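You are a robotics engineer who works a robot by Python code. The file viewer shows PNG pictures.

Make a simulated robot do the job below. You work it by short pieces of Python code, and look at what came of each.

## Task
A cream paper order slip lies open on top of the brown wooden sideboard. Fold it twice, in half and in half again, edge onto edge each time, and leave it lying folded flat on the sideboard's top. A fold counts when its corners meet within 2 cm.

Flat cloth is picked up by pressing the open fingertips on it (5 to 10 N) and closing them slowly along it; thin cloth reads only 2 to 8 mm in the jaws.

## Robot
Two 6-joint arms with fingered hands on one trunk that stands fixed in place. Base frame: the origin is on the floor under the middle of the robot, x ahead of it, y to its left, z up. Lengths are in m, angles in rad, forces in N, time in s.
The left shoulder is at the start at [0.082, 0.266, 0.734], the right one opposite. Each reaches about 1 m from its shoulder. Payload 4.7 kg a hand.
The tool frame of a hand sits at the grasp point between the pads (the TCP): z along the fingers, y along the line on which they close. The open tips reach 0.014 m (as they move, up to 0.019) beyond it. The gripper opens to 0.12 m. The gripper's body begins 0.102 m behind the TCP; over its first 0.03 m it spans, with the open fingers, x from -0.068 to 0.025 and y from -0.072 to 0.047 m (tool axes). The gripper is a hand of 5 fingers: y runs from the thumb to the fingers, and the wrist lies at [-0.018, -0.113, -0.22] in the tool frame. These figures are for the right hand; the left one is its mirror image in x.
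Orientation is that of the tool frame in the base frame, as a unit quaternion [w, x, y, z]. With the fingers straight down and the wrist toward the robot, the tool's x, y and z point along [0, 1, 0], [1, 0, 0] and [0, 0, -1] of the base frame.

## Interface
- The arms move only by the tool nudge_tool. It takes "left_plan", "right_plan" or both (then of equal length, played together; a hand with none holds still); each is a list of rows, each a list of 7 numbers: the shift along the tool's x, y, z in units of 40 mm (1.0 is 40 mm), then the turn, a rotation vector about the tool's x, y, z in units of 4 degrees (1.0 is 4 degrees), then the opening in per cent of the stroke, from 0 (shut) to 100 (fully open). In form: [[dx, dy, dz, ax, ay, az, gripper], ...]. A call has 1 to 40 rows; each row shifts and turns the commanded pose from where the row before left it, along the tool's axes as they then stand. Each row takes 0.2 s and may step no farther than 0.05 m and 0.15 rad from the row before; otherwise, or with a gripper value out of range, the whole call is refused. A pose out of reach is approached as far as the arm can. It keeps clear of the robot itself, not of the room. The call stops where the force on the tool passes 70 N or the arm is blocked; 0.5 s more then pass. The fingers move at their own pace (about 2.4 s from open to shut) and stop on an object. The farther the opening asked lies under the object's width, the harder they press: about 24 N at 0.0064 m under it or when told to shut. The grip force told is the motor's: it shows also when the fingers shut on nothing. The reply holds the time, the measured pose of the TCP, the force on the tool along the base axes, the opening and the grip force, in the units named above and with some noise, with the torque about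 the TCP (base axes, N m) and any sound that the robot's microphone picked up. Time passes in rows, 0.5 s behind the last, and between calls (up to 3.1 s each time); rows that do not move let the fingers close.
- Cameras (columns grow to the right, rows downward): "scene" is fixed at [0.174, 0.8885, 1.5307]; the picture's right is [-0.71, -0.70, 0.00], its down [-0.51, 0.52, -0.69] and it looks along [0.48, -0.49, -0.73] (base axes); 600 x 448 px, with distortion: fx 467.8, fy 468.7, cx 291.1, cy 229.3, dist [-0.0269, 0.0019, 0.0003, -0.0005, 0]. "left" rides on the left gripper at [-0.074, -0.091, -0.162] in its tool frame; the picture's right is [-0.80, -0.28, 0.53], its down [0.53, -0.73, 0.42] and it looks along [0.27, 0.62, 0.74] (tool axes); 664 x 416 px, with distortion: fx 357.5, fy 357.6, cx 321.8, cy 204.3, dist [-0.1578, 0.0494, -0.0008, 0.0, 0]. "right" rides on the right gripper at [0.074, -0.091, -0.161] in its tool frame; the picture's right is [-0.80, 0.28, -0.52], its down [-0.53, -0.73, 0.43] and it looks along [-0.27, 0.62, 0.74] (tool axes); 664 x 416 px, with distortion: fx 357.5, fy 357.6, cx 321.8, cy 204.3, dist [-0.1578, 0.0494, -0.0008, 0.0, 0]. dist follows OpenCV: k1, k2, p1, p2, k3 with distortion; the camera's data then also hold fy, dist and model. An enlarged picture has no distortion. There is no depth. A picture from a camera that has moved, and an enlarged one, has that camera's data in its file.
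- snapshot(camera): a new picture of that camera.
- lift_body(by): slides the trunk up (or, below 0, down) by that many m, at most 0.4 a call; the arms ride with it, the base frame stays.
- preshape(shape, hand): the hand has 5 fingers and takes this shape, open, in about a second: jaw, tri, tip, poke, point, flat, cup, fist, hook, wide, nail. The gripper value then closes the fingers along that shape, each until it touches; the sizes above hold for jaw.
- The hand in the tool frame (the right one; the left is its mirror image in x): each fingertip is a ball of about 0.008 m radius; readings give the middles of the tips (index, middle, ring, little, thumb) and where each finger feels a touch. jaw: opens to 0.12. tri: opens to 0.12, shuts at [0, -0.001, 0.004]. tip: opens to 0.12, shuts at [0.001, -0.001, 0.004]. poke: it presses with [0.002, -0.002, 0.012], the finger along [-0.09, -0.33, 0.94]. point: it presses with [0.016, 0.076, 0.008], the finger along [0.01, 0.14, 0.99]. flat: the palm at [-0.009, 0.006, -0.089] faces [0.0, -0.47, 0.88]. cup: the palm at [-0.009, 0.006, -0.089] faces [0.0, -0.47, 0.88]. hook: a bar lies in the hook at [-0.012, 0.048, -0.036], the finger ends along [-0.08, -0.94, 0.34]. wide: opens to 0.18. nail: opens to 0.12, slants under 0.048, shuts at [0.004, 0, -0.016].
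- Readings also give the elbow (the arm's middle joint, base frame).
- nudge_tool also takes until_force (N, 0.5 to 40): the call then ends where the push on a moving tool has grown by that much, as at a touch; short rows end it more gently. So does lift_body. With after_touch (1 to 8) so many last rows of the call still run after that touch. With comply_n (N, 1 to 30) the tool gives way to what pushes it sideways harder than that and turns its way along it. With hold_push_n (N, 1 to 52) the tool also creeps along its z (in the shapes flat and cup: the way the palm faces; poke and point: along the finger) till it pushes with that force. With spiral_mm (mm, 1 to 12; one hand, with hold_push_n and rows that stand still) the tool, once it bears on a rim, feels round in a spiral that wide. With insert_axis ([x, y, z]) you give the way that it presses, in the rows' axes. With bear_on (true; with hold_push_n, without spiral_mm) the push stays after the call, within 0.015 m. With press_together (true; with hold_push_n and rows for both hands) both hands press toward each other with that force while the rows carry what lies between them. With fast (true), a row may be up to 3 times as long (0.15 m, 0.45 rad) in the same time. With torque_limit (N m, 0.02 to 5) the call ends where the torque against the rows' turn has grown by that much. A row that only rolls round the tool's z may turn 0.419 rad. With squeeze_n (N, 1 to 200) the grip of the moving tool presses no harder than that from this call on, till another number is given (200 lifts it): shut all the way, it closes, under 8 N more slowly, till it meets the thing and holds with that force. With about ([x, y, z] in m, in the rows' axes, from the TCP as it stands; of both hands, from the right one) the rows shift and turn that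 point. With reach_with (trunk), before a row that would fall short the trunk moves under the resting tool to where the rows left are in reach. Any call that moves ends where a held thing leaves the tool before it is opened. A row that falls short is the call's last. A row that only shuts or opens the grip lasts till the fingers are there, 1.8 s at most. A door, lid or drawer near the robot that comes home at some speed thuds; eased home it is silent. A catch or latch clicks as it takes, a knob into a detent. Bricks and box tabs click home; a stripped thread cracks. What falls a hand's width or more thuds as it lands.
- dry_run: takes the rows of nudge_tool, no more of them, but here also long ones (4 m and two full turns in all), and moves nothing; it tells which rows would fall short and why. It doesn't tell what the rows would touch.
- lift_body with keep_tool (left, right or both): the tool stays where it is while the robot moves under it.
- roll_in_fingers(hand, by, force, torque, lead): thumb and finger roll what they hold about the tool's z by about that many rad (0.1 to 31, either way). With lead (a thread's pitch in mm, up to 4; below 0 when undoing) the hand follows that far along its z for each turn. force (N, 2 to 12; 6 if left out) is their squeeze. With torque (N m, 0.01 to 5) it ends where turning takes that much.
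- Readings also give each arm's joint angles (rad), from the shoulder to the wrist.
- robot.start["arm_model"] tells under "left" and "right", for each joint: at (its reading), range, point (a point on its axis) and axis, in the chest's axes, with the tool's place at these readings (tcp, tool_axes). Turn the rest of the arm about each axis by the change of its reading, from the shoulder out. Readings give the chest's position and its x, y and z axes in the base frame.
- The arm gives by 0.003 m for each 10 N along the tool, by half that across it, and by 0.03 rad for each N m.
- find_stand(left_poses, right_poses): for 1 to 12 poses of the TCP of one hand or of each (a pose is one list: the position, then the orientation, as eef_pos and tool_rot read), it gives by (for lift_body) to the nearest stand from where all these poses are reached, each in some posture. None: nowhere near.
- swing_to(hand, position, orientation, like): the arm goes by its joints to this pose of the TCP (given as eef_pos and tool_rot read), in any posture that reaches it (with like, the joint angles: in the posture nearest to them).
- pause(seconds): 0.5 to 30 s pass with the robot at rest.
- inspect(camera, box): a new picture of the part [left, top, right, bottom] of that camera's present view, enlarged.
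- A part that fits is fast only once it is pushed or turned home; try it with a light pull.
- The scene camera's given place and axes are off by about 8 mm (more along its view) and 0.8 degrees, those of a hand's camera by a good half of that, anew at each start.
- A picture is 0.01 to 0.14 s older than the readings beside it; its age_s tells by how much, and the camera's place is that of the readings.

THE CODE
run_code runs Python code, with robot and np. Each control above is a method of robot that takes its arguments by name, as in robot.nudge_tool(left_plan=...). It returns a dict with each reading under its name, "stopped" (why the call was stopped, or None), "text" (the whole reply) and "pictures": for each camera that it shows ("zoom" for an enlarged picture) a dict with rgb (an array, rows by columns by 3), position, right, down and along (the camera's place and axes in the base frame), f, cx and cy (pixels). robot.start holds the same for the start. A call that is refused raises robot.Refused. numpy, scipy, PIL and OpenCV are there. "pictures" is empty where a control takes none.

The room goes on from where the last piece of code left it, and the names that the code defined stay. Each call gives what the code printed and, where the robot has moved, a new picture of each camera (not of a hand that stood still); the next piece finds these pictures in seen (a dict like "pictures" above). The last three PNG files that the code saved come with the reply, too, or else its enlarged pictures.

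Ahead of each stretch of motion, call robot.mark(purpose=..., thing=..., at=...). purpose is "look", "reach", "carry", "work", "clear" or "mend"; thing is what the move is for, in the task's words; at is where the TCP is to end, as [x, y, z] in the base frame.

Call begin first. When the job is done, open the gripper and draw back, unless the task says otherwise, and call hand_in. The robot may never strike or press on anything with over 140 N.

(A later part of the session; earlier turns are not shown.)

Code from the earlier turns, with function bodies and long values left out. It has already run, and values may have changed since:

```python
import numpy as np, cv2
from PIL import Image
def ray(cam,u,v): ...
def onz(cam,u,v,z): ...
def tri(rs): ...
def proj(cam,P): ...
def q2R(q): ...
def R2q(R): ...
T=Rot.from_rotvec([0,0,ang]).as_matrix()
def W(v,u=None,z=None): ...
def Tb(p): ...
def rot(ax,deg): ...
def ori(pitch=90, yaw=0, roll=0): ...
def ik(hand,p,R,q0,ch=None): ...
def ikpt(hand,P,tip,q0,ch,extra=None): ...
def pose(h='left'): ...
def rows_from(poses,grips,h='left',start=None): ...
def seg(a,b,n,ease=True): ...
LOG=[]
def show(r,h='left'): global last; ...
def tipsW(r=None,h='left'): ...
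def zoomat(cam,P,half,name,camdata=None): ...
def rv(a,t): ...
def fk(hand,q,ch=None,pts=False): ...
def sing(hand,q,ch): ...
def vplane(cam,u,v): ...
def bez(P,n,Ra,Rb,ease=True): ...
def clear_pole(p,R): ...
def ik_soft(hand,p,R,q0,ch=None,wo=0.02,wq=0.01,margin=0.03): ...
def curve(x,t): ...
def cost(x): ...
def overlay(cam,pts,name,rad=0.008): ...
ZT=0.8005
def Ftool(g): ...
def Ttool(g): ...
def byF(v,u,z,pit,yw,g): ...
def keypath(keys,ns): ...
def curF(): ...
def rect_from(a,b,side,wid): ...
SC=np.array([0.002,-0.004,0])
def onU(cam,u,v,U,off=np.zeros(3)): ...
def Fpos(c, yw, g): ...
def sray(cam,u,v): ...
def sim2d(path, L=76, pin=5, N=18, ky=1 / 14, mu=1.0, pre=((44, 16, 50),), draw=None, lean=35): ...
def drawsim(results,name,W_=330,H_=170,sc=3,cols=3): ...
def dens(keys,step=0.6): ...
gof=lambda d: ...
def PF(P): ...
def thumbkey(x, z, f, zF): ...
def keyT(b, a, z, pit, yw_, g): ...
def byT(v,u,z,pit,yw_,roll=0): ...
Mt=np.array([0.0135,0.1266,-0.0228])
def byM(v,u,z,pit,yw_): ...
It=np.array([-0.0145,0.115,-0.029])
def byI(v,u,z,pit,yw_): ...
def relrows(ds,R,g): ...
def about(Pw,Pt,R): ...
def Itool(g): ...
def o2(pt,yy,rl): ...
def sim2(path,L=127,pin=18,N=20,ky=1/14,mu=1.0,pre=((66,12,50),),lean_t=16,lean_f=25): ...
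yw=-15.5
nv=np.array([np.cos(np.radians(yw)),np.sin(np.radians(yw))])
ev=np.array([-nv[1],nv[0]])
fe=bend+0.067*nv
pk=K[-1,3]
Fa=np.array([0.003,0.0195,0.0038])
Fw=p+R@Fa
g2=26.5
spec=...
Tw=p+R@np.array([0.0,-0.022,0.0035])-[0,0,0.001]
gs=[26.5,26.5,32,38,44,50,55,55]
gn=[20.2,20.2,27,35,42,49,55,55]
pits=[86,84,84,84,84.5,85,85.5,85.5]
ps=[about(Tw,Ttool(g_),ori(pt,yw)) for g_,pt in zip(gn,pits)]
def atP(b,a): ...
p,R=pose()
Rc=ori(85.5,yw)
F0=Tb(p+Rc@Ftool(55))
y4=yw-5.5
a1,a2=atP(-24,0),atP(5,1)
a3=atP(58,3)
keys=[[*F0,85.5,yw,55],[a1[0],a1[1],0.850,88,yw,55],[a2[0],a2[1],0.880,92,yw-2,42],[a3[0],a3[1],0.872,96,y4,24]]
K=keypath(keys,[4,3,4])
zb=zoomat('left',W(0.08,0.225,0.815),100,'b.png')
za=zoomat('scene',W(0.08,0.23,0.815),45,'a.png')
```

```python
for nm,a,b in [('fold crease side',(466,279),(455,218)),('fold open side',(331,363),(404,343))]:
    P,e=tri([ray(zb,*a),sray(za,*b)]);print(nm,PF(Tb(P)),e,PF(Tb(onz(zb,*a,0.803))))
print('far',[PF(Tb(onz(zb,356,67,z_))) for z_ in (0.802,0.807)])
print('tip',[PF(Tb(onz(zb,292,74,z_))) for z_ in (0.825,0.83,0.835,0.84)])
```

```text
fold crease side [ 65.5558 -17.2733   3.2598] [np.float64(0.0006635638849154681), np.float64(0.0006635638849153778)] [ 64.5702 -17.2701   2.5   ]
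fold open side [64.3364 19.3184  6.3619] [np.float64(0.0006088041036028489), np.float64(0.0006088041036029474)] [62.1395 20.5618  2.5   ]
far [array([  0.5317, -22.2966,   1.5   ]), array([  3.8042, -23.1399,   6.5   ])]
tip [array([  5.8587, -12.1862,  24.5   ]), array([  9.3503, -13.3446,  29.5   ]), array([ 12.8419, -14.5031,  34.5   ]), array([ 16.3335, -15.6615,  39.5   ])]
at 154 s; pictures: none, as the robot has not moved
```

```python
y4=-17.8;g=24
def byFr(c,z,pit,yy,rl,g):
    R=o2(pit,yy,rl);return (W(c[0],c[1],z)-R@Ftool(g),R)
c1=atP(61.8,-1.5)
ps=seg(pose(),byFr(c1,0.826,96,y4,0,g),5)+seg(byFr(c1,0.826,96,y4,0,g),byFr(c1,0.806,96,y4,0,g),6,False)
robot.mark(purpose='work',thing='order slip, second crease',at=[float(v) for v in byFr(c1,0.81,96,y4,0,g)[0]])
show(robot.nudge_tool(left_plan=rows_from(ps,[g]*len(ps)),until_force=5,squeeze_n=10))
zc=zoomat('left',W(0.08,0.225,0.808),100,'c.png')
z0=curF()[2];st=byFr(c1,z0,96,y4,0,g)
ps=[byFr(c1,z0,96,y4,rl,g) for rl in [0,0,0,0,1.5,2,0,-2,-4,-4,-4]]
show(robot.nudge_tool(left_plan=rows_from(ps,[g]*len(ps),start=st),hold_push_n=22))
print([PF(Tb(t)) for t in tipsW()])
zb=zoomat('left',W(0.08,0.225,0.808),100,'b.png')
za=zoomat('scene',W(0.08,0.23,0.81),45,'a.png')
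```

```text
t 158.3 stop stopped in row 11 (left hand): the force on the tool changed by as much as was asked; the commanded pose now lies on the row's line, as far along as the tool got | tcp [0.0319 0.2352 0.8189] z [-0.0983  0.0312 -0.9947] y [ 0.9474 -0.3031 -0.1031]
  F [-0.1414 -0.0014  3.2   ] M [ 0.0007 -0.0707  0.01  ] gap 0.0283 grip 0.1 q [-0.239, 1.272, 0.0, 1.902, 0.822, -1.054, 0.845]
  tips [[-0.0067, 0.0215, 0.005], [0.0124, 0.0229, 0.0047], [0.0336, 0.0226, 0.0006], [0.0513, 0.0265, -0.0138], [0.0, -0.0239, 0.0029]]
  > left joints allow a turn about the tool's z of: [2.269, -1.047]
  > stopped in row 11 (left hand): the force on the tool changed by as much as was asked; the commanded pose now lies on the row's line, as far along as the tool got
t 160.8 stop None | tcp [0.0323 0.235  0.8155] z [-0.1024 -0.0355 -0.9941] y [ 0.9472 -0.3088 -0.0865]
  F [ 3.2091  4.4161 23.9   ] M [-0.0871 -0.4888  0.14  ] gap 0.029 grip 0.2 q [-0.276, 1.29, 0.0, 1.876, 0.867, -0.942, 0.848]
  tips [[-0.0076, 0.0209, 0.0049], [0.013, 0.0221, 0.0039], [0.0336, 0.0226, 0.0006], [0.0513, 0.0265, -0.0138], [0.0, -0.0242, 0.0036]]
  > left_mean force: [-0.66, 4.89, 21.61]
  > right_mean force: [-0.19, 0.14, 0.37]
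  > left joints allow a turn about the tool's z of: [2.269, -1.222]
[array([ 63.6373, -13.1105,   8.8168]), array([61.5527,  7.4382,  8.3634]), array([59.9598, 28.1596, 10.2569]), array([54.1062, 46.5215, 23.0802]), array([108.112 ,  -3.4466,  13.5144])]
at 161 s; pictures: scene, left, c.png, b.png, a.png
```

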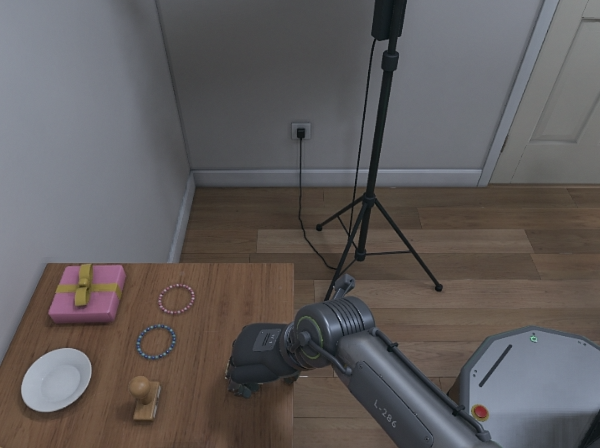

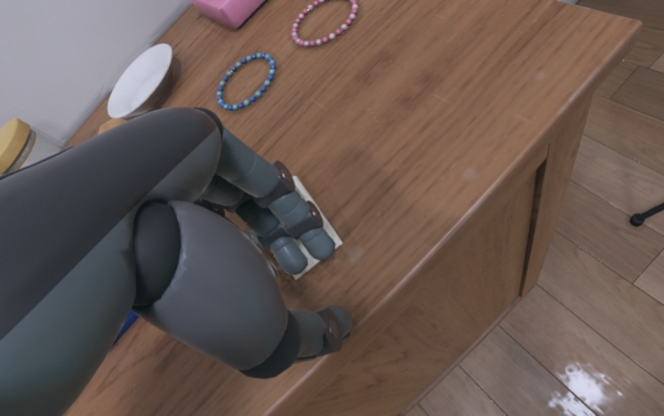

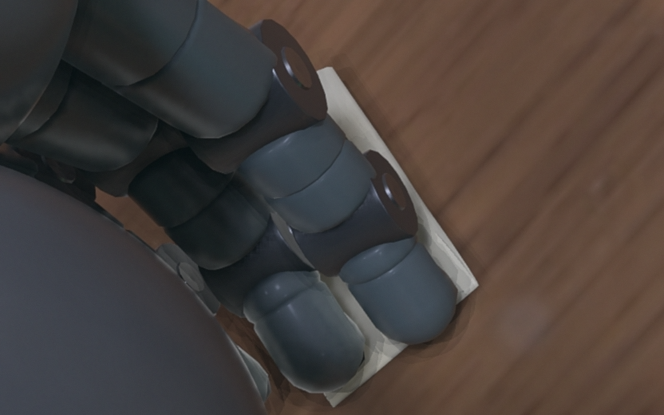

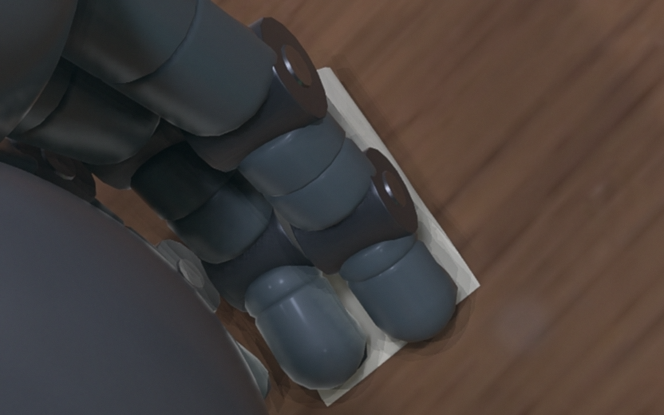

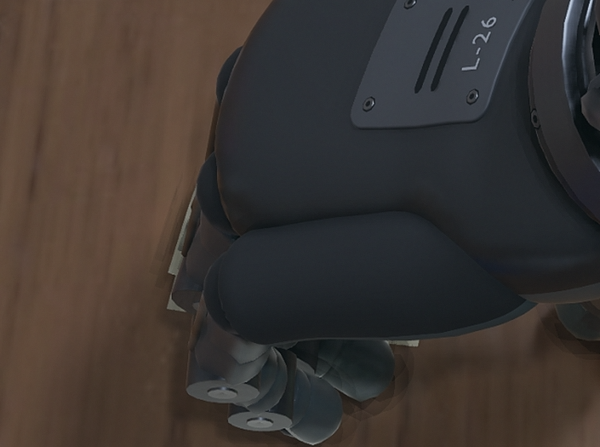

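```python
R=o2(96,-17.8,-4)
p,_=pose()
robot.mark(purpose='work',thing='order slip (lift off the second crease)',at=[float(x) for x in p+np.array([0,0,0.06])])
r=robot.nudge_tool(left_plan=relrows([[0,0,0.006],[0,0,0.008],[0,0,0.016],[0,0,0.02],[0,0,0.014]],R,24))
show(r)
c=atP(32,0);Pc=W(c[0],c[1],0.81)
zs=zoomat('scene',Pc,50,'s.png');zl=zoomat('left',Pc,150,'l.png')
```

```text
t 162.3 stop None | tcp [0.0306 0.2368 0.8704] z [-0.125  -0.035  -0.9915] y [ 0.9453 -0.3076 -0.1083]
  F [ 0.6273  0.9255 -0.5   ] M [ 0.0143 -0.014   0.04  ] gap 0.0289 grip 0.0 q [-0.34, 1.503, 0.0, 1.93, 1.0, -0.867, 0.958]
  tips [[-0.0069, 0.0231, 0.0051], [0.0135, 0.023, 0.0051], [0.0336, 0.0226, 0.0006], [0.0513, 0.0265, -0.0138], [0.0, -0.0242, 0.0036]]
  > left joints allow a turn about the tool's z of: [2.094, -1.047]
at 162 s; pictures: scene, left, s.png, l.png
```

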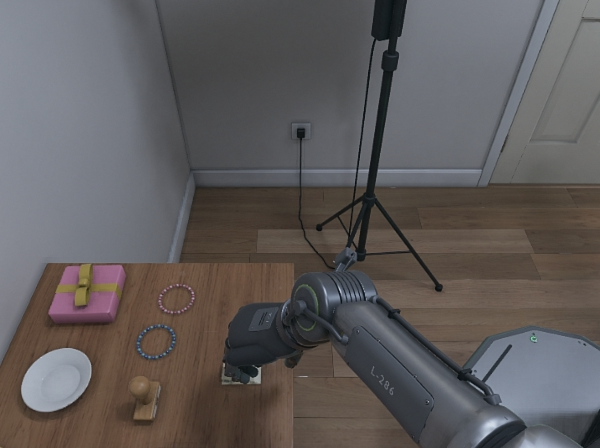

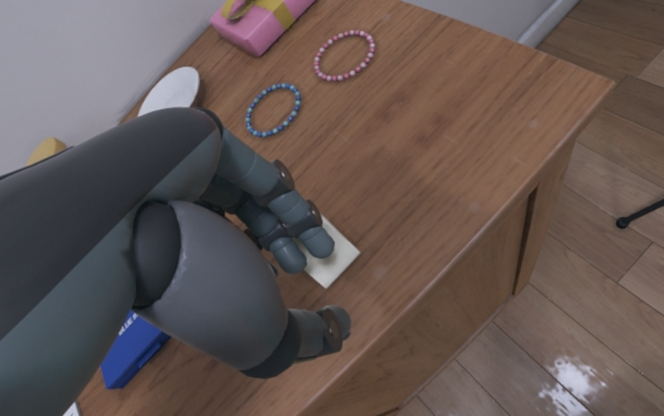

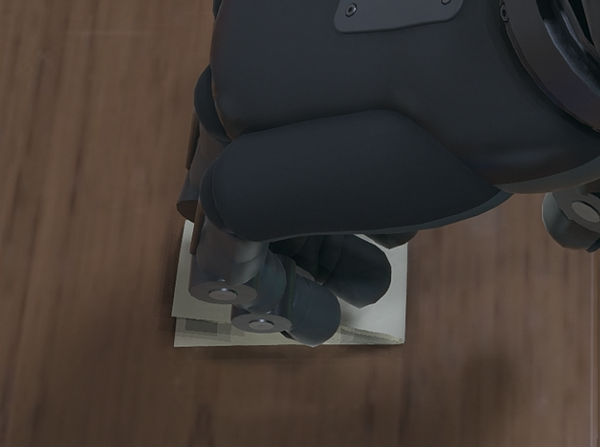

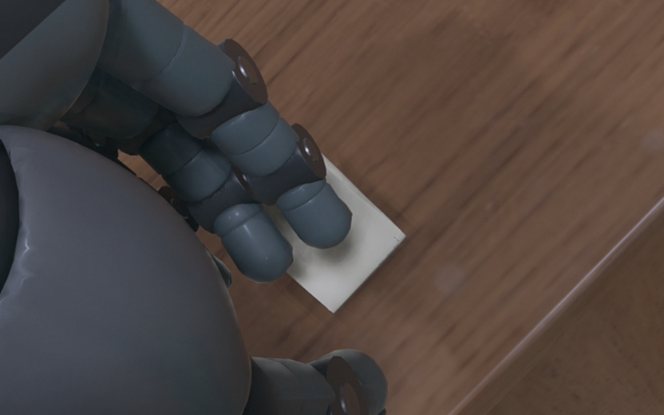

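```python
print(Tb(np.array(zs['position'])), Tb(np.array(zl['position'])))
def sonz(cam,u,v,z):
    o,d=sray(cam,u,v);return o+d*(z-o[2])/d[2]
for nm,(u,v) in dict(bot=(174,346),top=(172,316),cr=(405,343),cr2=(409,247),tf=(186,222)).items():
    print(nm,[np.round(PF(Tb(sonz(zs,u,v,ZT+h))),1).tolist() for h in (0,0.005,0.01,0.02,0.03)])
for nm,(u,v) in dict(crR=(405,237),crL=(333,313),edge=(326,157)).items():
    print(nm,[np.round(PF(Tb(onz(zl,u,v,ZT+h))),1).tolist() for h in (0,0.005,0.01,0.02,0.03)])
im=Image.fromarray(zs['rgb']).crop((150,200,450,380)).resize((1200,720),Image.LANCZOS);im.save('a.png')
c=atP(45,-5);z2=zoomat('left',W(c[0],c[1],0.803),60,'l.png')
```

```text
[0.0015 0.5985 1.5307] [-0.0578  0.1995  1.0455]
bot [[4.8, 36.5, 0.0], [6.2, 38.5, 5.0], [7.5, 40.6, 10.0], [10.3, 44.6, 20.0], [13.1, 48.7, 30.0]]
top [[1.0, 28.4, 0.0], [2.4, 30.5, 5.0], [3.8, 32.6, 10.0], [6.6, 36.8, 20.0], [9.5, 41.0, 30.0]]
cr [[65.9, 18.2, -0.0], [66.9, 20.4, 5.0], [67.9, 22.6, 10.0], [69.8, 26.9, 20.0], [71.8, 31.2, 30.0]]
cr2 [[58.0, -9.2, 0.0], [59.0, -6.9, 5.0], [60.1, -4.5, 10.0], [62.1, 0.2, 20.0], [64.1, 4.9, 30.0]]
tf [[-5.7, 0.9, 0.0], [-4.2, 3.1, 5.0], [-2.8, 5.4, 10.0], [0.1, 10.0, 20.0], [3.1, 14.6, 30.0]]
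crR [[53.4, -16.4, 0.0], [55.6, -17.4, 5.0], [57.8, -18.3, 10.0], [62.2, -20.2, 20.0], [66.5, -22.1, 30.0]]
crL [[64.1, 19.3, 0.0], [66.1, 17.7, 5.0], [68.1, 16.0, 10.0], [72.0, 12.6, 20.0], [76.0, 9.3, 30.0]]
edge [[7.3, -2.9, 0.0], [10.4, -4.1, 5.0], [13.6, -5.3, 10.0], [19.8, -7.8, 20.0], [26.1, -10.2, 30.0]]
at 162 s; pictures: a.png, l.png
```

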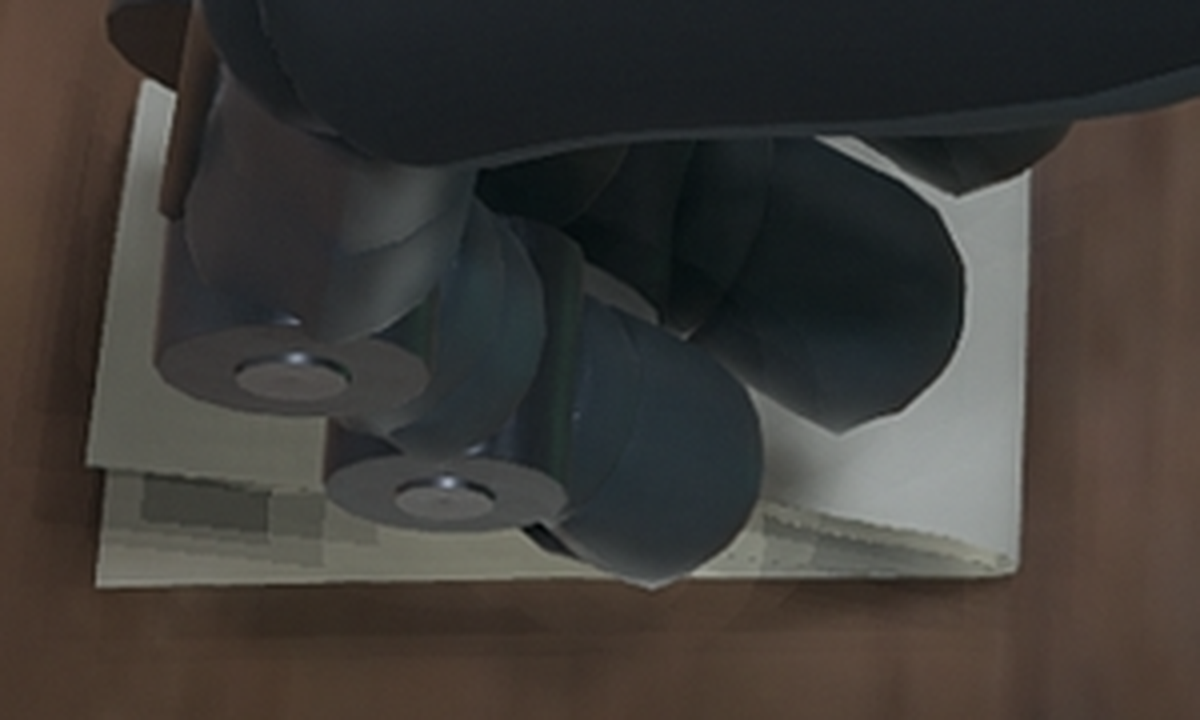

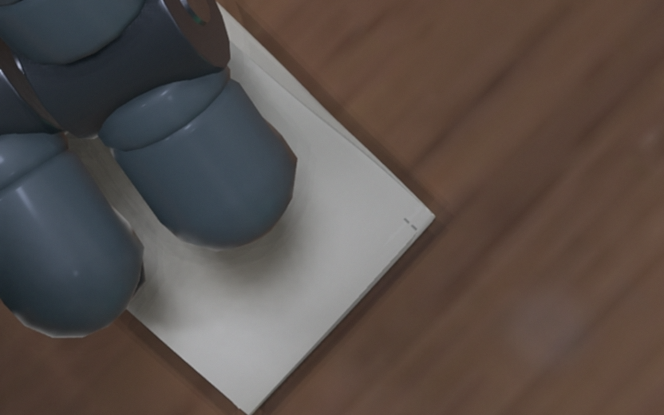

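```python
p,R=pose()
robot.mark(purpose='clear',thing='order slip (open the hand over it and check the fold)',at=[float(x) for x in p+T@np.array([0.0,0,0.012])])
rows=relrows([[0,0,0.002]]*6,R,24)
for i,row in enumerate(rows): row[6]=float(min(100,24+(i+1)*13))
rows+= [[0,0,0,0,0,0,100]]*2
r=robot.nudge_tool(left_plan=rows)
show(r)
c=atP(32,10);Pc=W(c[0],c[1],0.81)
zs=zoomat('scene',Pc,50,'s.png');zl=zoomat('left',Pc,70,'l.png')
```

```text
t 164.4 stop None | tcp [0.0308 0.2368 0.8821] z [-0.1245 -0.0368 -0.9915] y [ 0.9449 -0.3093 -0.1071]
  F [-0.0014  0.1414  0.5   ] M [-0.014  -0.0143 -0.03  ] gap 0.1056 grip 0.2 q [-0.365, 1.56, 0.0, 1.943, 1.023, -0.834, 0.991]
  tips [[-0.0066, 0.0612, 0.0045], [0.0127, 0.0597, 0.0052], [0.0328, 0.0597, 0.0011], [0.0508, 0.0599, -0.0197], [-0.0002, -0.0615, 0.0036]]
  > left_mean force: [-0.23, 0.21, 0.07]
  > right_mean force: [0.22, 0.06, -0.03]
  > left joints allow a turn about the tool's z of: [2.094, -1.047]
at 165 s; pictures: scene, left, s.png, l.png
```

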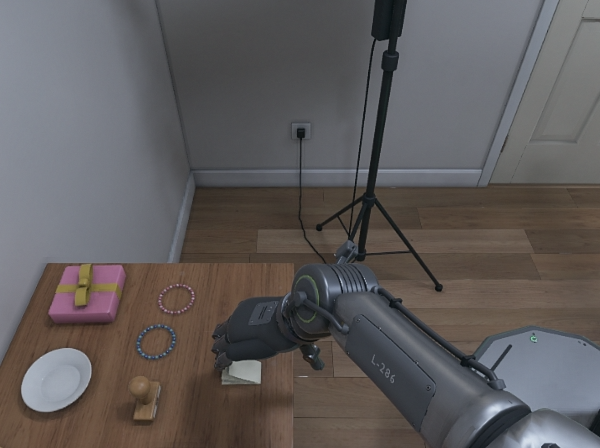

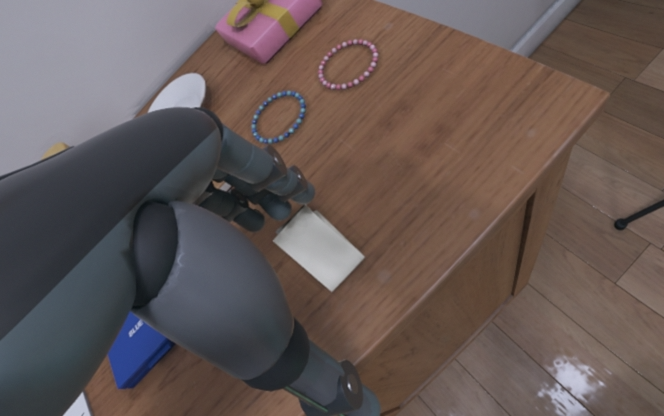

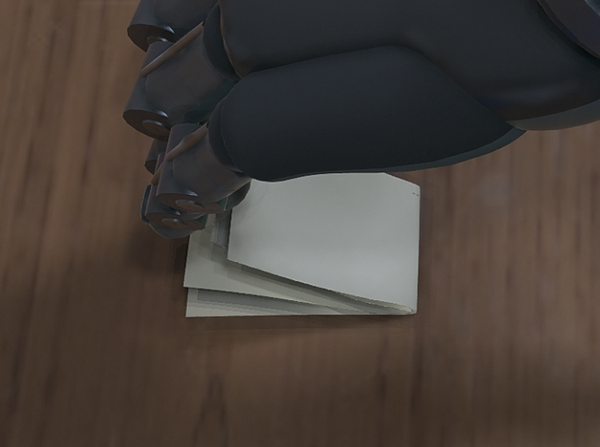

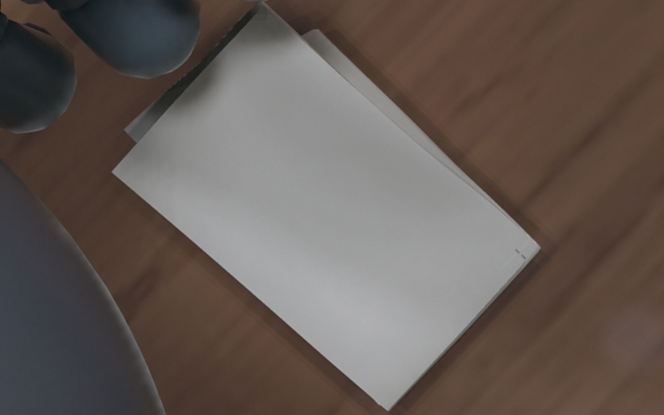

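```python
def t2(s,l):
    p,e=tri([sray(zs,*s),ray(zl,*l)]);return np.round((Tb(p)-[0,0,ZT])*1000,1),np.round(np.array(e)*1000,1)
print('top',t2((227,258),(112,171)))
print('B?',t2((183,286),(124,129)))
print('crL',t2((416,313),(388,410)))
print('crR',t2((419,185),(541,247)))
print('bot',np.round((Tb(sonz(zs,186,316,ZT))-[0,0,ZT])*1000,1))
for h in (0,0.005,.01,.02,.03):
    print(h,'topR',np.round((Tb(onz(zl,262,2,ZT+h))-[0,0,ZT])*1000,1),'botR',np.round((Tb(onz(zl,316,29,ZT+h))-[0,0,ZT])*1000,1),'Bfar',np.round((Tb(sonz(zs,183,286,ZT+h))-[0,0,ZT])*1000,1),'B',np.round((Tb(onz(zl,124,129,ZT+h))-[0,0,ZT])*1000,1))
im=Image.fromarray(zs['rgb']).crop((150,160,450,340)).resize((1200,720),Image.LANCZOS);im.save('a.png')
z2=zoomat('left',W(0.105,0.225,0.815),56,'l.png')
```

```text
top (array([104. , 255. ,  38.8]), array([0.1, 0.1]))
B? (array([118.8, 253.7,  22.6]), array([1.9, 1.9]))
crL (array([ 55.9, 252.3,   1.3]), array([0.4, 0.4]))
crR (array([ 56.6, 214.8,   2.5]), array([0., 0.]))
bot [119.2 253.2   0. ]
0 topR [135.4 221.1   0. ] botR [121.8 217.1   0. ] Bfar [121.  244.4   0. ] B [138.1 257.9   0. ]
0.005 topR [131.6 220.7   5. ] botR [118.2 216.7   5. ] Bfar [120.2 246.8   5. ] B [134.2 256.8   5. ]
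0.01 topR [127.9 220.2  10. ] botR [114.7 216.4  10. ] Bfar [119.4 249.2  10. ] B [130.4 255.7  10. ]
0.02 topR [120.3 219.4  20. ] botR [107.7 215.7  20. ] Bfar [117.8 254.   20. ] B [122.7 253.4  20. ]
0.03 topR [112.8 218.5  30. ] botR [100.7 215.   30. ] Bfar [116.1 258.8  30. ] B [115.1 251.1  30. ]
at 165 s; pictures: a.png, l.png
```

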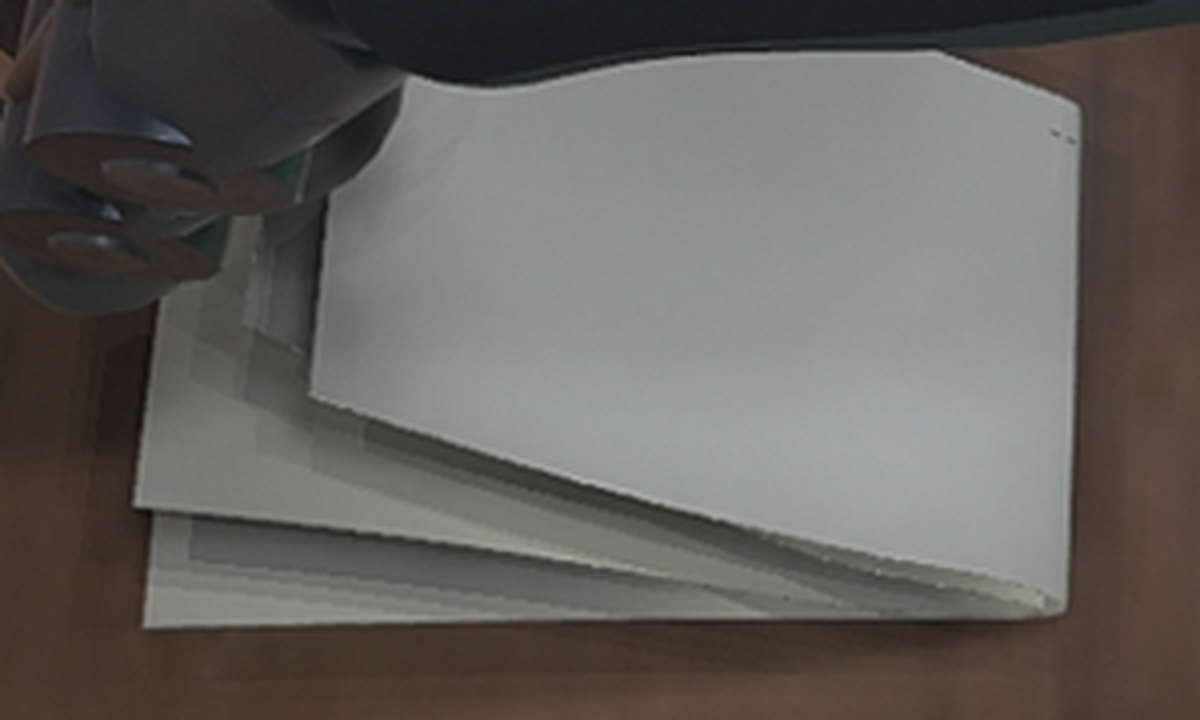

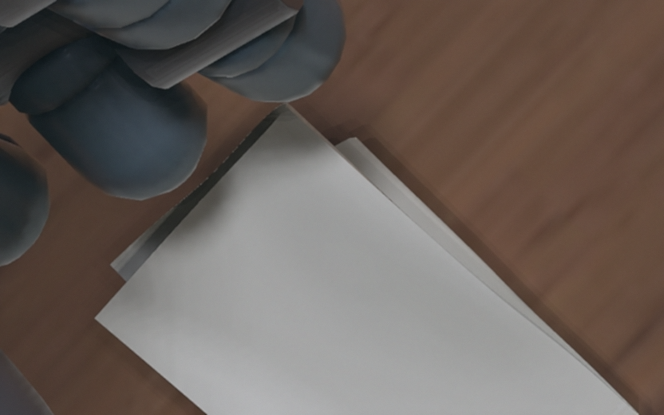

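```python
for i,r_ in enumerate(LOG):
    sh=r_.get('left_shape')
    f=np.array(r_['left_ft_force'])
    if sh=='flat' or i>=len(LOG)-5:
        p=np.array(r_['left_eef_pos']);R=q2R(r_['left_tool_rot']);Rt=T.T@R
        yw_=np.degrees(np.arctan2(-Rt[0,0],Rt[1,0]));h=rot([0,0,1],-yw_)@Rt[:,2]
        print(i,r_['t'],sh,np.round(Tb(p),4),'pit',round(np.degrees(np.arctan2(-h[2],h[0])),1),'yaw',round(yw_,1),'F',np.round(T.T@f,1),'gap',r_['left_finger_gap'])
        if f[2]>3:
            print('    tips',np.round(np.array([Tb(x) for x in tipsW(r_)])*1000,1).tolist())
            for l in r_['text'].split('\n'):
                if 'touch' in l.lower() or 'feel' in l.lower(): print('    ',l)
print(Mt,It)
```

```text
29 79.9 flat [-0.0181  0.2154  0.8869] pit 66.4 yaw -1.5 F [-0.2 -0.1 -0.8] gap 0.1144
30 80.6 flat [-0.0182  0.2154  0.8867] pit 66.4 yaw -1.5 F [-0.8  0.2  0.8] gap 0.0
31 83.9 flat [-0.0064  0.2141  0.7477] pit 65.9 yaw -1.5 F [-0.4 -0.4  1. ] gap 0.0
32 85.7 flat [-0.0067  0.2155  0.7308] pit 64.2 yaw -1.6 F [1.2 0.4 4.8] gap 0.0
    tips [[84.0, 199.2, 809.7], [98.2, 225.5, 807.8], [86.7, 252.0, 809.7], [57.0, 279.4, 810.1], [27.8, 166.7, 810.0]]
     left_touch: [-, [0.0133, 0.1245, -0.0172], -, -, -]
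33 87.3 flat [-0.0064  0.2132  0.7265] pit 62.5 yaw -1.5 F [ 2.4  1.7 15.6] gap 0.0
    tips [[81.9, 197.8, 806.9], [95.2, 222.4, 806.9], [84.6, 250.3, 808.0], [55.4, 277.9, 806.1], [27.0, 165.7, 807.4]]
     left_touch: [-, [0.0117, 0.1234, -0.0171], -, -, [-0.0353, 0.036, -0.0671]]
34 90.5 flat [-0.0375  0.214   0.7851] pit 72.4 yaw -1.6 F [-0.5  0.2 -0.2] gap 0.0
35 91.3 flat [-0.0372  0.214   0.7862] pit 72.4 yaw -1.6 F [ 0.  -0.1 -0.3] gap 0.1143
36 93.2 flat [-0.0342  0.1711  0.7436] pit 64.2 yaw 6.4 F [-0.6 -0.  -0.5] gap 0.1143
37 94.8 flat [-0.0333  0.1704  0.7297] pit 63.4 yaw 6.3 F [-0.6  1.3  6.3] gap 0.0
    tips [[57.1, 167.1, 809.3], [67.6, 194.9, 809.5], [53.1, 218.7, 809.6], [20.4, 242.4, 808.9], [7.5, 126.7, 809.3]]
38 96.4 flat [-0.0326  0.1702  0.7252] pit 61.2 yaw 6.4 F [ 3.7  1.8 20.5] gap 0.0
    tips [[54.5, 167.1, 808.3], [66.7, 195.2, 807.1], [50.5, 218.7, 808.4], [16.6, 241.4, 807.5], [5.9, 127.3, 807.3]]
     left_touch: [[-0.0135, 0.1122, -0.0232], [0.013, 0.1239, -0.0184], [0.0391, 0.1136, -0.0227], [0.065, 0.0872, -0.0381], [-0.0475, 0.0632, -0.0495]]
39 98.8 flat [-0.0395  0.2342  0.7596] pit 64.2 yaw 6.4 F [-0.3 -0.6  0.2] gap 0.1144
40 99.3 flat [-0.0396  0.2343  0.7595] pit 64.2 yaw 6.4 F [ 0.1 -0.5 -0.7] gap 0.1144
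41 101.5 flat [-0.0391  0.2325  0.73  ] pit 63.4 yaw 6.5 F [-0.2  0.5  2.5] gap 0.0
42 103.5 flat [-0.0389  0.2304  0.7237] pit 60.2 yaw 6.4 F [ 3.1  4.2 28.7] gap 0.0
    tips [[48.4, 226.1, 807.7], [57.0, 255.1, 808.3], [43.1, 279.7, 807.9], [10.3, 302.8, 806.0], [-3.0, 187.6, 805.5]]
     left_touch: [[-0.0148, 0.112, -0.0241], -, [0.0392, 0.113, -0.0227], [0.0659, 0.0867, -0.0376], [-0.0534, 0.0687, -0.0482]]
43 107.2 flat [-0.0003  0.2461  0.8761] pit 88.3 yaw -22.0 F [-0.   0.1  0. ] gap 0.0
67 154.5 jaw [0.0378 0.2411 0.8763] pit 96.2 yaw -21.4 F [-0.1 -0.8  0.2] gap 0.03
68 158.3 jaw [0.0319 0.2352 0.8189] pit 95.9 yaw -17.7 F [-0.1 -0.   3.2] gap 0.0283
    tips [[49.7, 222.5, 811.7], [56.9, 240.2, 811.9], [63.5, 260.4, 816.0], [74.0, 275.6, 829.9], [9.0, 242.6, 818.5]]
69 160.8 jaw [0.0323 0.235  0.8155] pit 95.0 yaw -17.7 F [ 3.2  4.4 23.9] gap 0.029
    tips [[49.2, 221.2, 809.3], [56.7, 240.4, 808.9], [63.8, 260.0, 810.8], [74.4, 276.1, 823.6], [9.0, 242.4, 814.0]]
70 162.3 jaw [0.0306 0.2368 0.8704] pit 96.3 yaw -17.6 F [ 0.6  0.9 -0.5] gap 0.0289
71 164.4 jaw [0.0308 0.2368 0.8821] pit 96.2 yaw -17.7 F [-0.   0.1  0.5] gap 0.1056
[ 0.0135  0.1266 -0.0228] [-0.0145  0.115  -0.029 ]
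at 165 s; pictures: none, as the robot has not moved
```

```python
cf=curF();print(np.round(cf,4), Ftool(75))
G=75
keys=[cf,[0.072,0.2295,0.852,92,-5,80],[0.0612,0.2285,0.826,90,1,G],[0.0608,0.2285,0.8125,90,1,G]]
kp=keypath(keys,[3,3,3])
poses=[byF(*k) for k in kp]
robot.mark(purpose='work',thing='order slip (press the second crease)',at=[float(x) for x in poses[-1][0]])
r=robot.nudge_tool(left_plan=rows_from(poses,kp[:,5]))
show(r);print(np.round(np.array([Tb(x) for x in tipsW()])*1000,1))
zs=zoomat('scene',W(0.085,0.235,0.81),50,'s.png');zl=zoomat('left',W(0.075,0.235,0.805),90,'l.png')
```

```text
[  0.089    0.2206   0.8704  96.1842 -17.6694  88.    ] [0.003  0.0534 0.005 ]
t 166.9 stop None | tcp [0.0075 0.2235 0.8175] z [ 0.  0. -1.] y [0.9998 0.0183 0.    ]
  F [ 0.1442 -0.2814  0.2   ] M [-0.0139 -0.0284  0.02  ] gap 0.0906 grip 0.1 q [-0.225, 1.145, 0.0, 2.086, 0.492, -1.354, 1.26]
  tips [[-0.0069, 0.0538, 0.0047], [0.0135, 0.0543, 0.0046], [0.0332, 0.0542, 0.0003], [0.0501, 0.0528, -0.0156], [0.0006, -0.0544, 0.0041]]
  > left joints allow a turn about the tool's z of: [2.793, -0.698]
[[ 61.4 217.5 812.8]
 [ 61.5 238.  812.9]
 [ 61.1 257.6 817.2]
 [ 59.3 274.5 833.1]
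 [-46.9 223.1 813.4]]
at 167 s; pictures: scene, left, s.png, l.png
```

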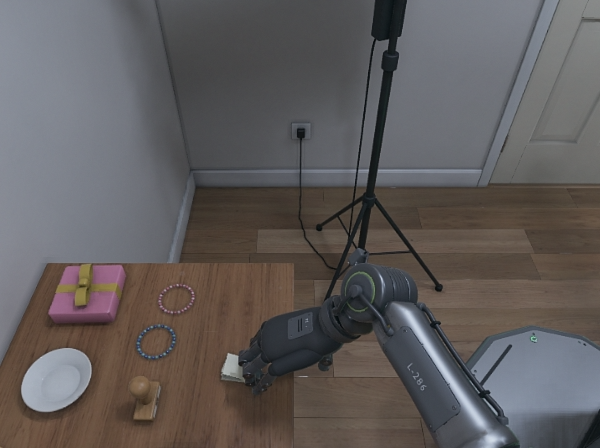

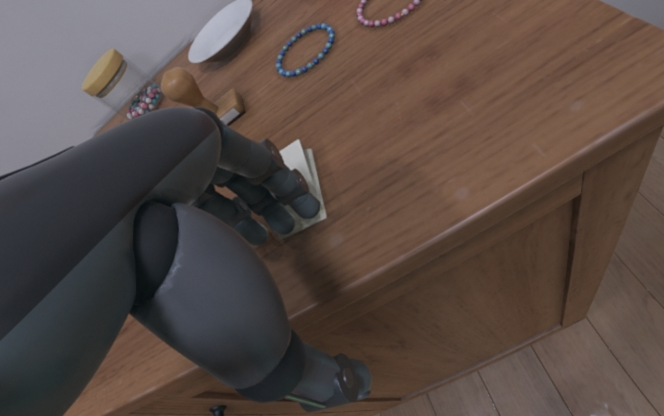

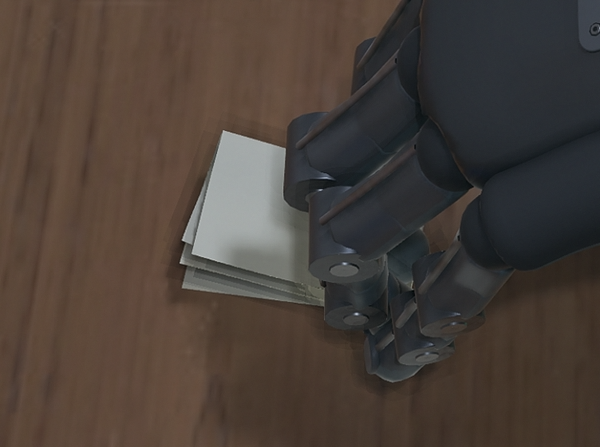

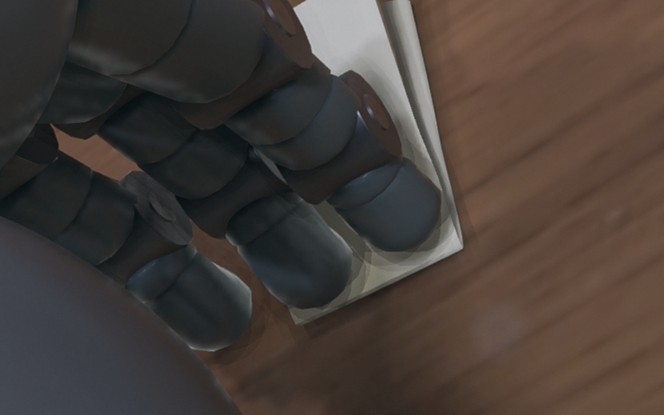

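```python
mm=lambda p: np.round((Tb(p)-[0,0,ZT])*1000,1)
print('crR',mm(onz(zl,463,248,ZT+0.002)),'crL',mm(onz(zl,297,324,ZT+0.0015)))
print('bot',mm(sonz(zs,182,287,ZT)))
for tp in tipsW()[:3]:
    print(np.round(proj(zl,tp),1))
```

```text
crR [ 52.6 214.5   2. ] crL [ 58.6 252.    1.5]
bot [121.2 244.7   0. ]
[406.2 196.1]
[317.1 252.8]
[220.9 299.2]
at 167 s; pictures: none, as the robot has not moved
```

```python
r=robot.nudge_tool(left_plan=[[0,0,0,0,0,0,G]]*9,hold_push_n=26)
show(r);print(np.round(np.array([Tb(x) for x in tipsW()])*1000,1))
zs=zoomat('scene',W(0.085,0.235,0.81),50,'s.png');zl=zoomat('left',W(0.075,0.235,0.805),90,'l.png')
```

```text
t 169.4 stop None | tcp [0.007  0.2224 0.8115] z [ 0.0587  0.0102 -0.9982] y [0.998  0.0217 0.059 ]
  F [-3.3575  3.4318 26.3   ] M [ 0.3815 -1.3964  0.22  ] gap 0.09 grip 0.0 q [-0.229, 1.086, 0.0, 2.086, 0.389, -1.354, 1.241]
  tips [[-0.0079, 0.0533, 0.005], [0.0128, 0.0533, 0.0047], [0.0332, 0.0542, 0.0003], [0.0501, 0.0528, -0.0156], [0.0006, -0.0544, 0.0041]]
  > left_mean force: [-2.63, 0.26, 18.76]
  > right_mean force: [0.04, 0.19, 0.04]
  > left joints allow a turn about the tool's z of: [2.793, -0.698]
[[ 60.7 215.7 809.6]
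 [ 60.2 236.4 810.1]
 [ 60.4 256.8 814.7]
 [ 57.7 273.5 830.6]
 [-47.1 221.9 804.2]]
at 169 s; pictures: scene, right, left, s.png, l.png
```

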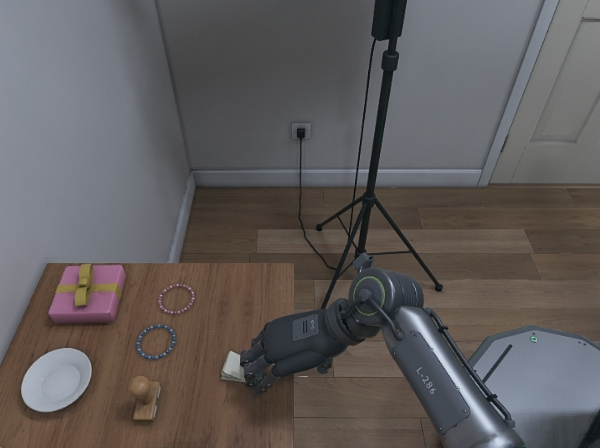

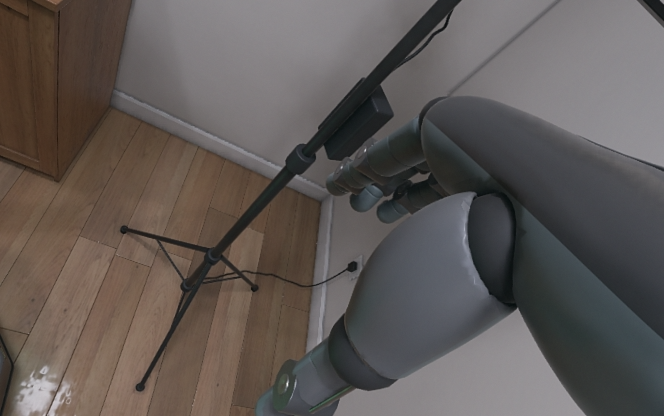

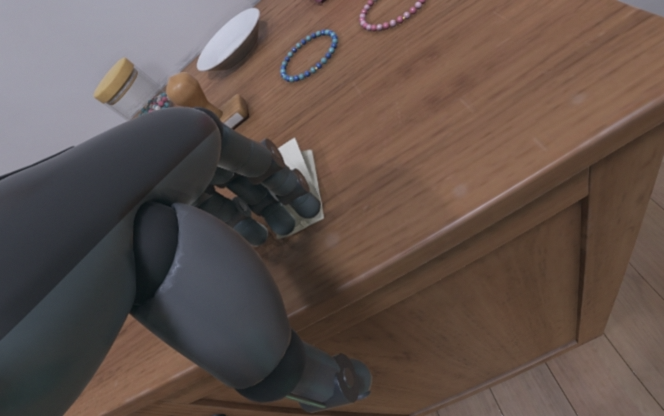

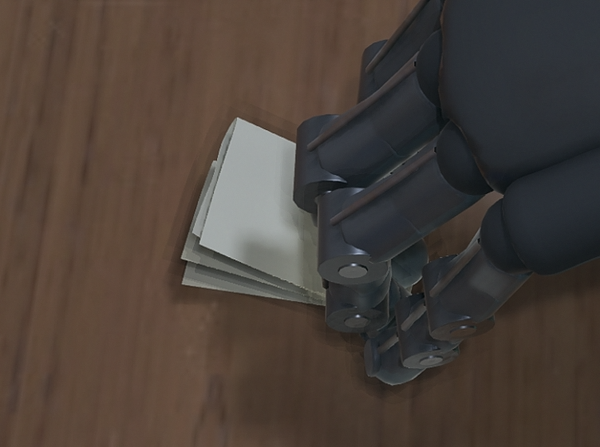

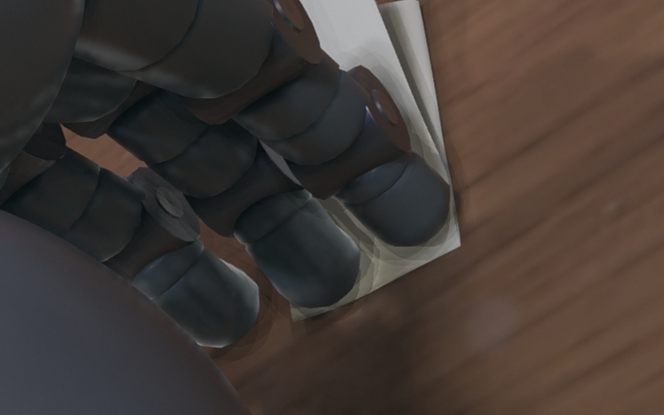

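```python
z2=zoomat('left',W(0.095,0.215,0.815),56,'l.png')
im=Image.fromarray(zs['rgb']).crop((150,100,400,330)).resize((1000,920),Image.LANCZOS);im.save('a.png')
print(Tb(np.array(z2['position'])))
```

```text
[-0.0912  0.1446  0.9673]
at 169 s; pictures: l.png, a.png
```

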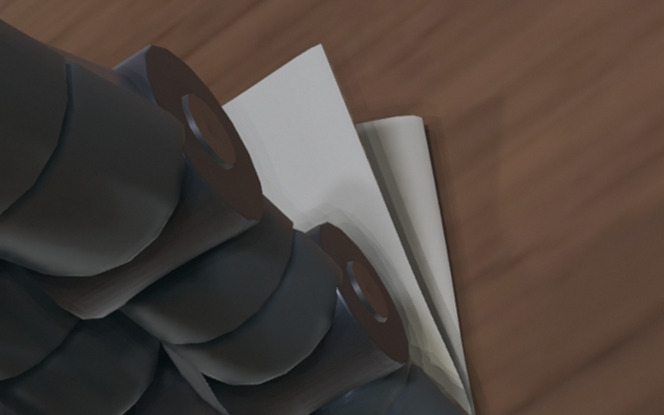

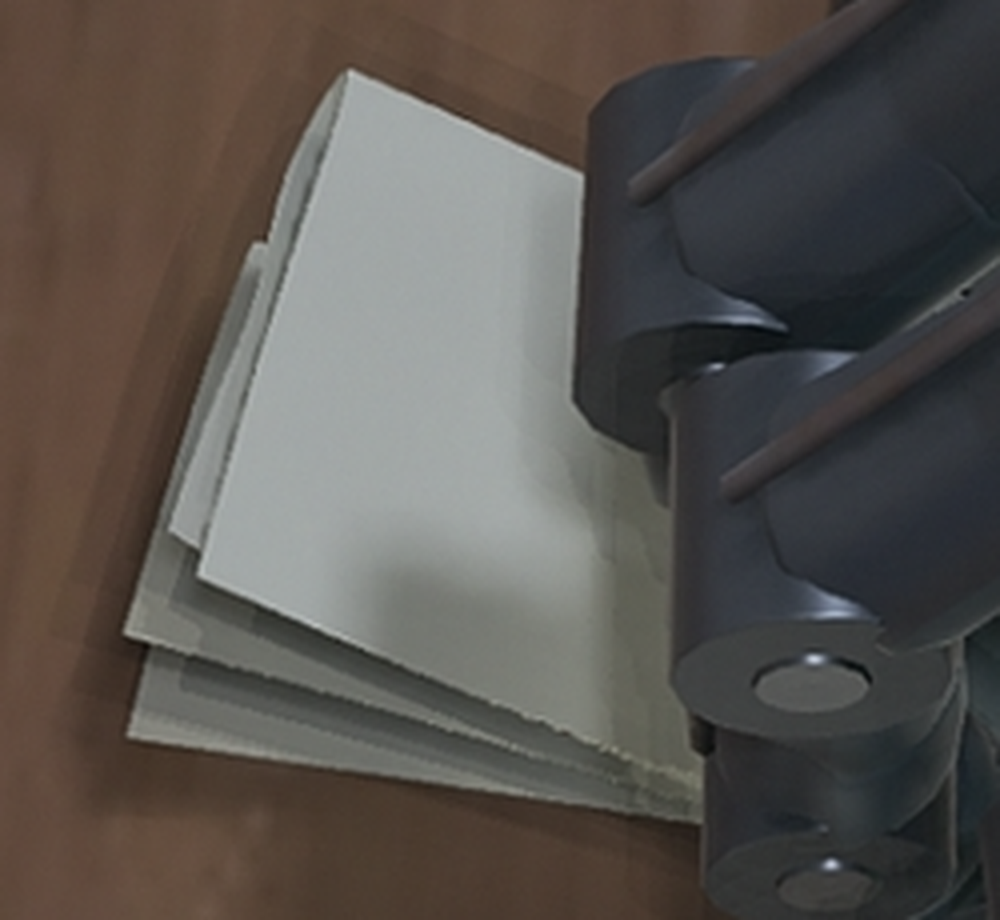

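```python
def t2(s,l,zl_=None):
    p,e=tri([sray(zs,*s),ray(zl if zl_ is None else zl_,*l)]);return mm(p),np.round(np.array(e)*1000,1)
print('topR',t2((237,117),(321,44),z2))
print('botR',t2((214,161),(420,117),z2))
for h in (0,.003,.006): print(h,mm(onz(z2,420,117,ZT+h)),mm(onz(z2,426,126,ZT+h)),mm(onz(z2,470,410,ZT+h)))
print('crR',mm(onz(zl,460,245,ZT+0.001)),'crL',mm(onz(zl,293,321,ZT+0.001)))
print('bot',mm(sonz(zs,182,284,ZT)))
for h in (.01,.02,.03,.04): print(h,mm(sonz(zs,199.5,244,ZT+h)),mm(sonz(zs,192.5,232.5,ZT+h)),mm(sonz(zs,181,258.5,ZT+h)))
```

```text
topR (array([107.4, 206.1,  26.1]), array([0.5, 0.5]))
botR (array([116.3, 206.6,   1.5]), array([0.6, 0.6]))
0 [118.9 206.9   0. ] [116.7 206.5   0. ] [ 69.6 212.9   0. ]
0.003 [115.1 205.8   3. ] [112.9 205.4   3. ] [ 66.7 211.7   3. ]
0.006 [111.3 204.6   6. ] [109.2 204.3   6. ] [ 63.8 210.5   6. ]
crR [ 53.5 214.2   1. ] crL [ 60. 252.   1.]
bot [121.3 243.8   0. ]
0.01 [116.1 236.9  10. ] [118.4 233.4  10. ] [120.8 241.2  10. ]
0.02 [114.6 241.8  20. ] [116.8 238.5  20. ] [119.2 246.1  20. ]
0.03 [113.  246.8  30. ] [115.2 243.5  30. ] [117.5 251.   30. ]
0.04 [111.4 251.7  40. ] [113.6 248.5  40. ] [115.9 255.9  40. ]
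at 169 s; pictures: none, as the robot has not moved
```

```python
k0=[0.0608,0.2285,0.799,90,1,75]
keys=[k0,[0.0608,0.2285,0.815,90,1,75],[0.0625,0.228,0.845,90,0,55],[0.080,0.225,0.864,89,-2,30],[0.101,0.222,0.860,88,-3,8]]
kp=keypath(keys,[2,2,2,3])
poses=[byF(*k) for k in kp]
robot.mark(purpose='reach',thing='order slip (far end of the first crease)',at=[float(x) for x in poses[-1][0]])
r=robot.nudge_tool(left_plan=rows_from(poses,kp[:,5],start=byF(*k0)))
show(r);print(np.round(np.array([Tb(x) for x in tipsW()])*1000,1))
zs=zoomat('scene',W(0.085,0.235,0.81),50,'s.png');zl=zoomat('left',W(0.085,0.228,0.81),80,'l.png')
```

```text
t 171.9 stop None | tcp [0.0867 0.2203 0.8596] z [ 0.0371 -0.007  -0.9993] y [ 0.998  -0.0513  0.0374]
  F [ 0.2142 -0.21    0.2   ] M [-0.021  -0.0214 -0.01  ] gap 0.012 grip 0.0 q [-0.11, 1.237, 0.0, 1.901, 0.621, -1.223, 1.11]
  tips [[-0.0071, 0.0133, 0.0054], [0.0135, 0.0134, 0.005], [0.0333, 0.0139, 0.0005], [0.0508, 0.0169, -0.0139], [0.0002, -0.0156, 0.0039]]
  > left joints allow a turn about the tool's z of: [2.443, -0.873]
[[ 99.8 212.5 854.7]
 [101.  233.  855. ]
 [102.3 252.8 859.5]
 [105.7 270.2 873.9]
 [ 71.3 221.3 855.1]]
at 172 s; pictures: scene, right, left, s.png, l.png
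```

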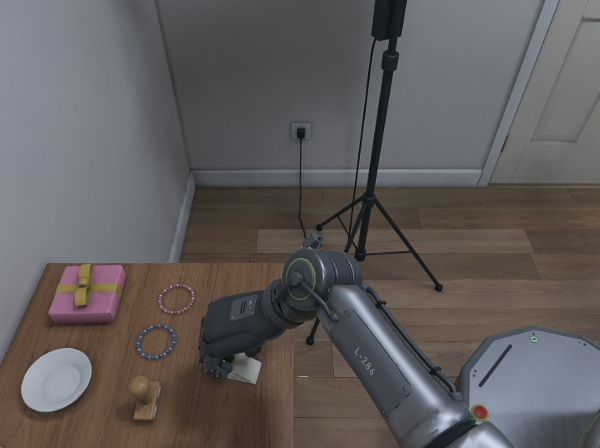

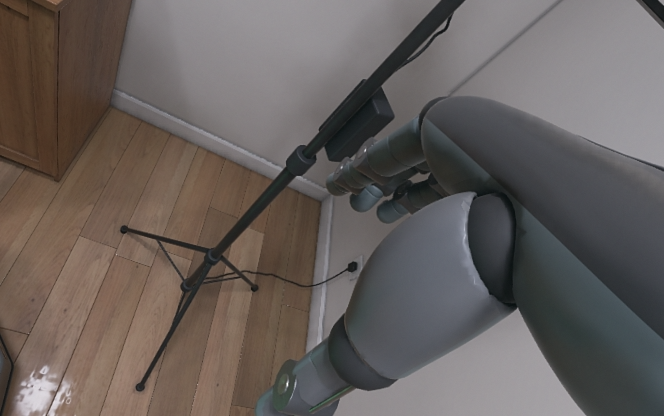

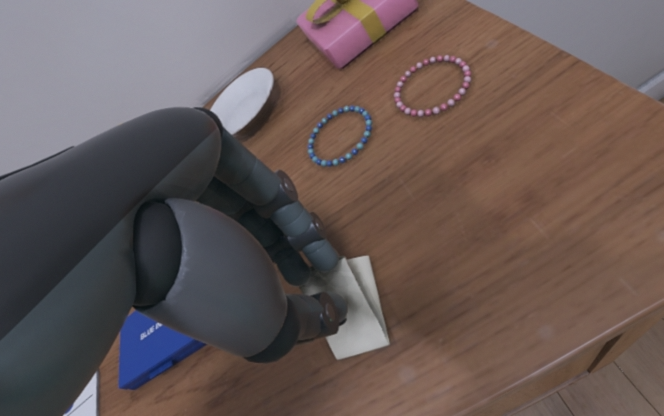

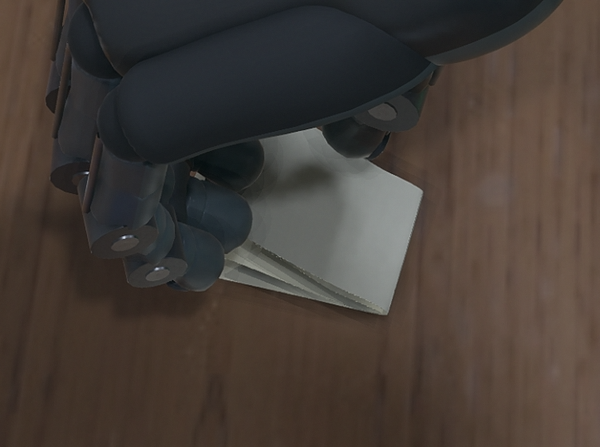

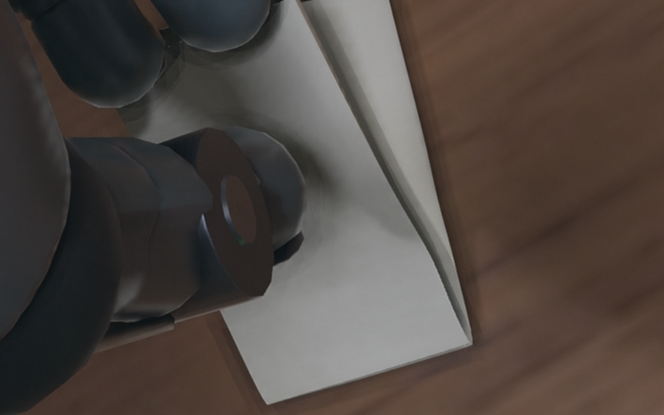

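```python
z2=zoomat('left',W(0.105,0.21,0.82),56,'l.png')
im=Image.fromarray(zs['rgb']).crop((180,100,450,330)).resize((1080,920),Image.LANCZOS);im.save('a.png')
print('crR',t2((422,190),(471,345)),'crL',t2((387,315),(267,404)))
print(Tb(np.array(z2['position'])))
for h in (0,.005,.01,.015): print(h,mm(onz(zl,420,232,ZT+h)),mm(onz(zl,389,0,ZT+h)))
```

```text
crR (array([ 55.4, 217.2,   4. ]), array([0.1, 0.1])) crL (array([ 63.4, 253.9,   3. ]), array([0., 0.]))
[-0.0137  0.1521  1.0173]
0 [ 76.4 218.4   0. ] [116.9 205.5   0. ]
0.005 [ 74.3 216.9   5. ] [113.9 204.2   5. ]
0.01 [ 72.2 215.4  10. ] [110.8 203.   10. ]
0.015 [ 70.1 213.8  15. ] [107.8 201.8  15. ]
at 172 s; pictures: l.png, a.png
```

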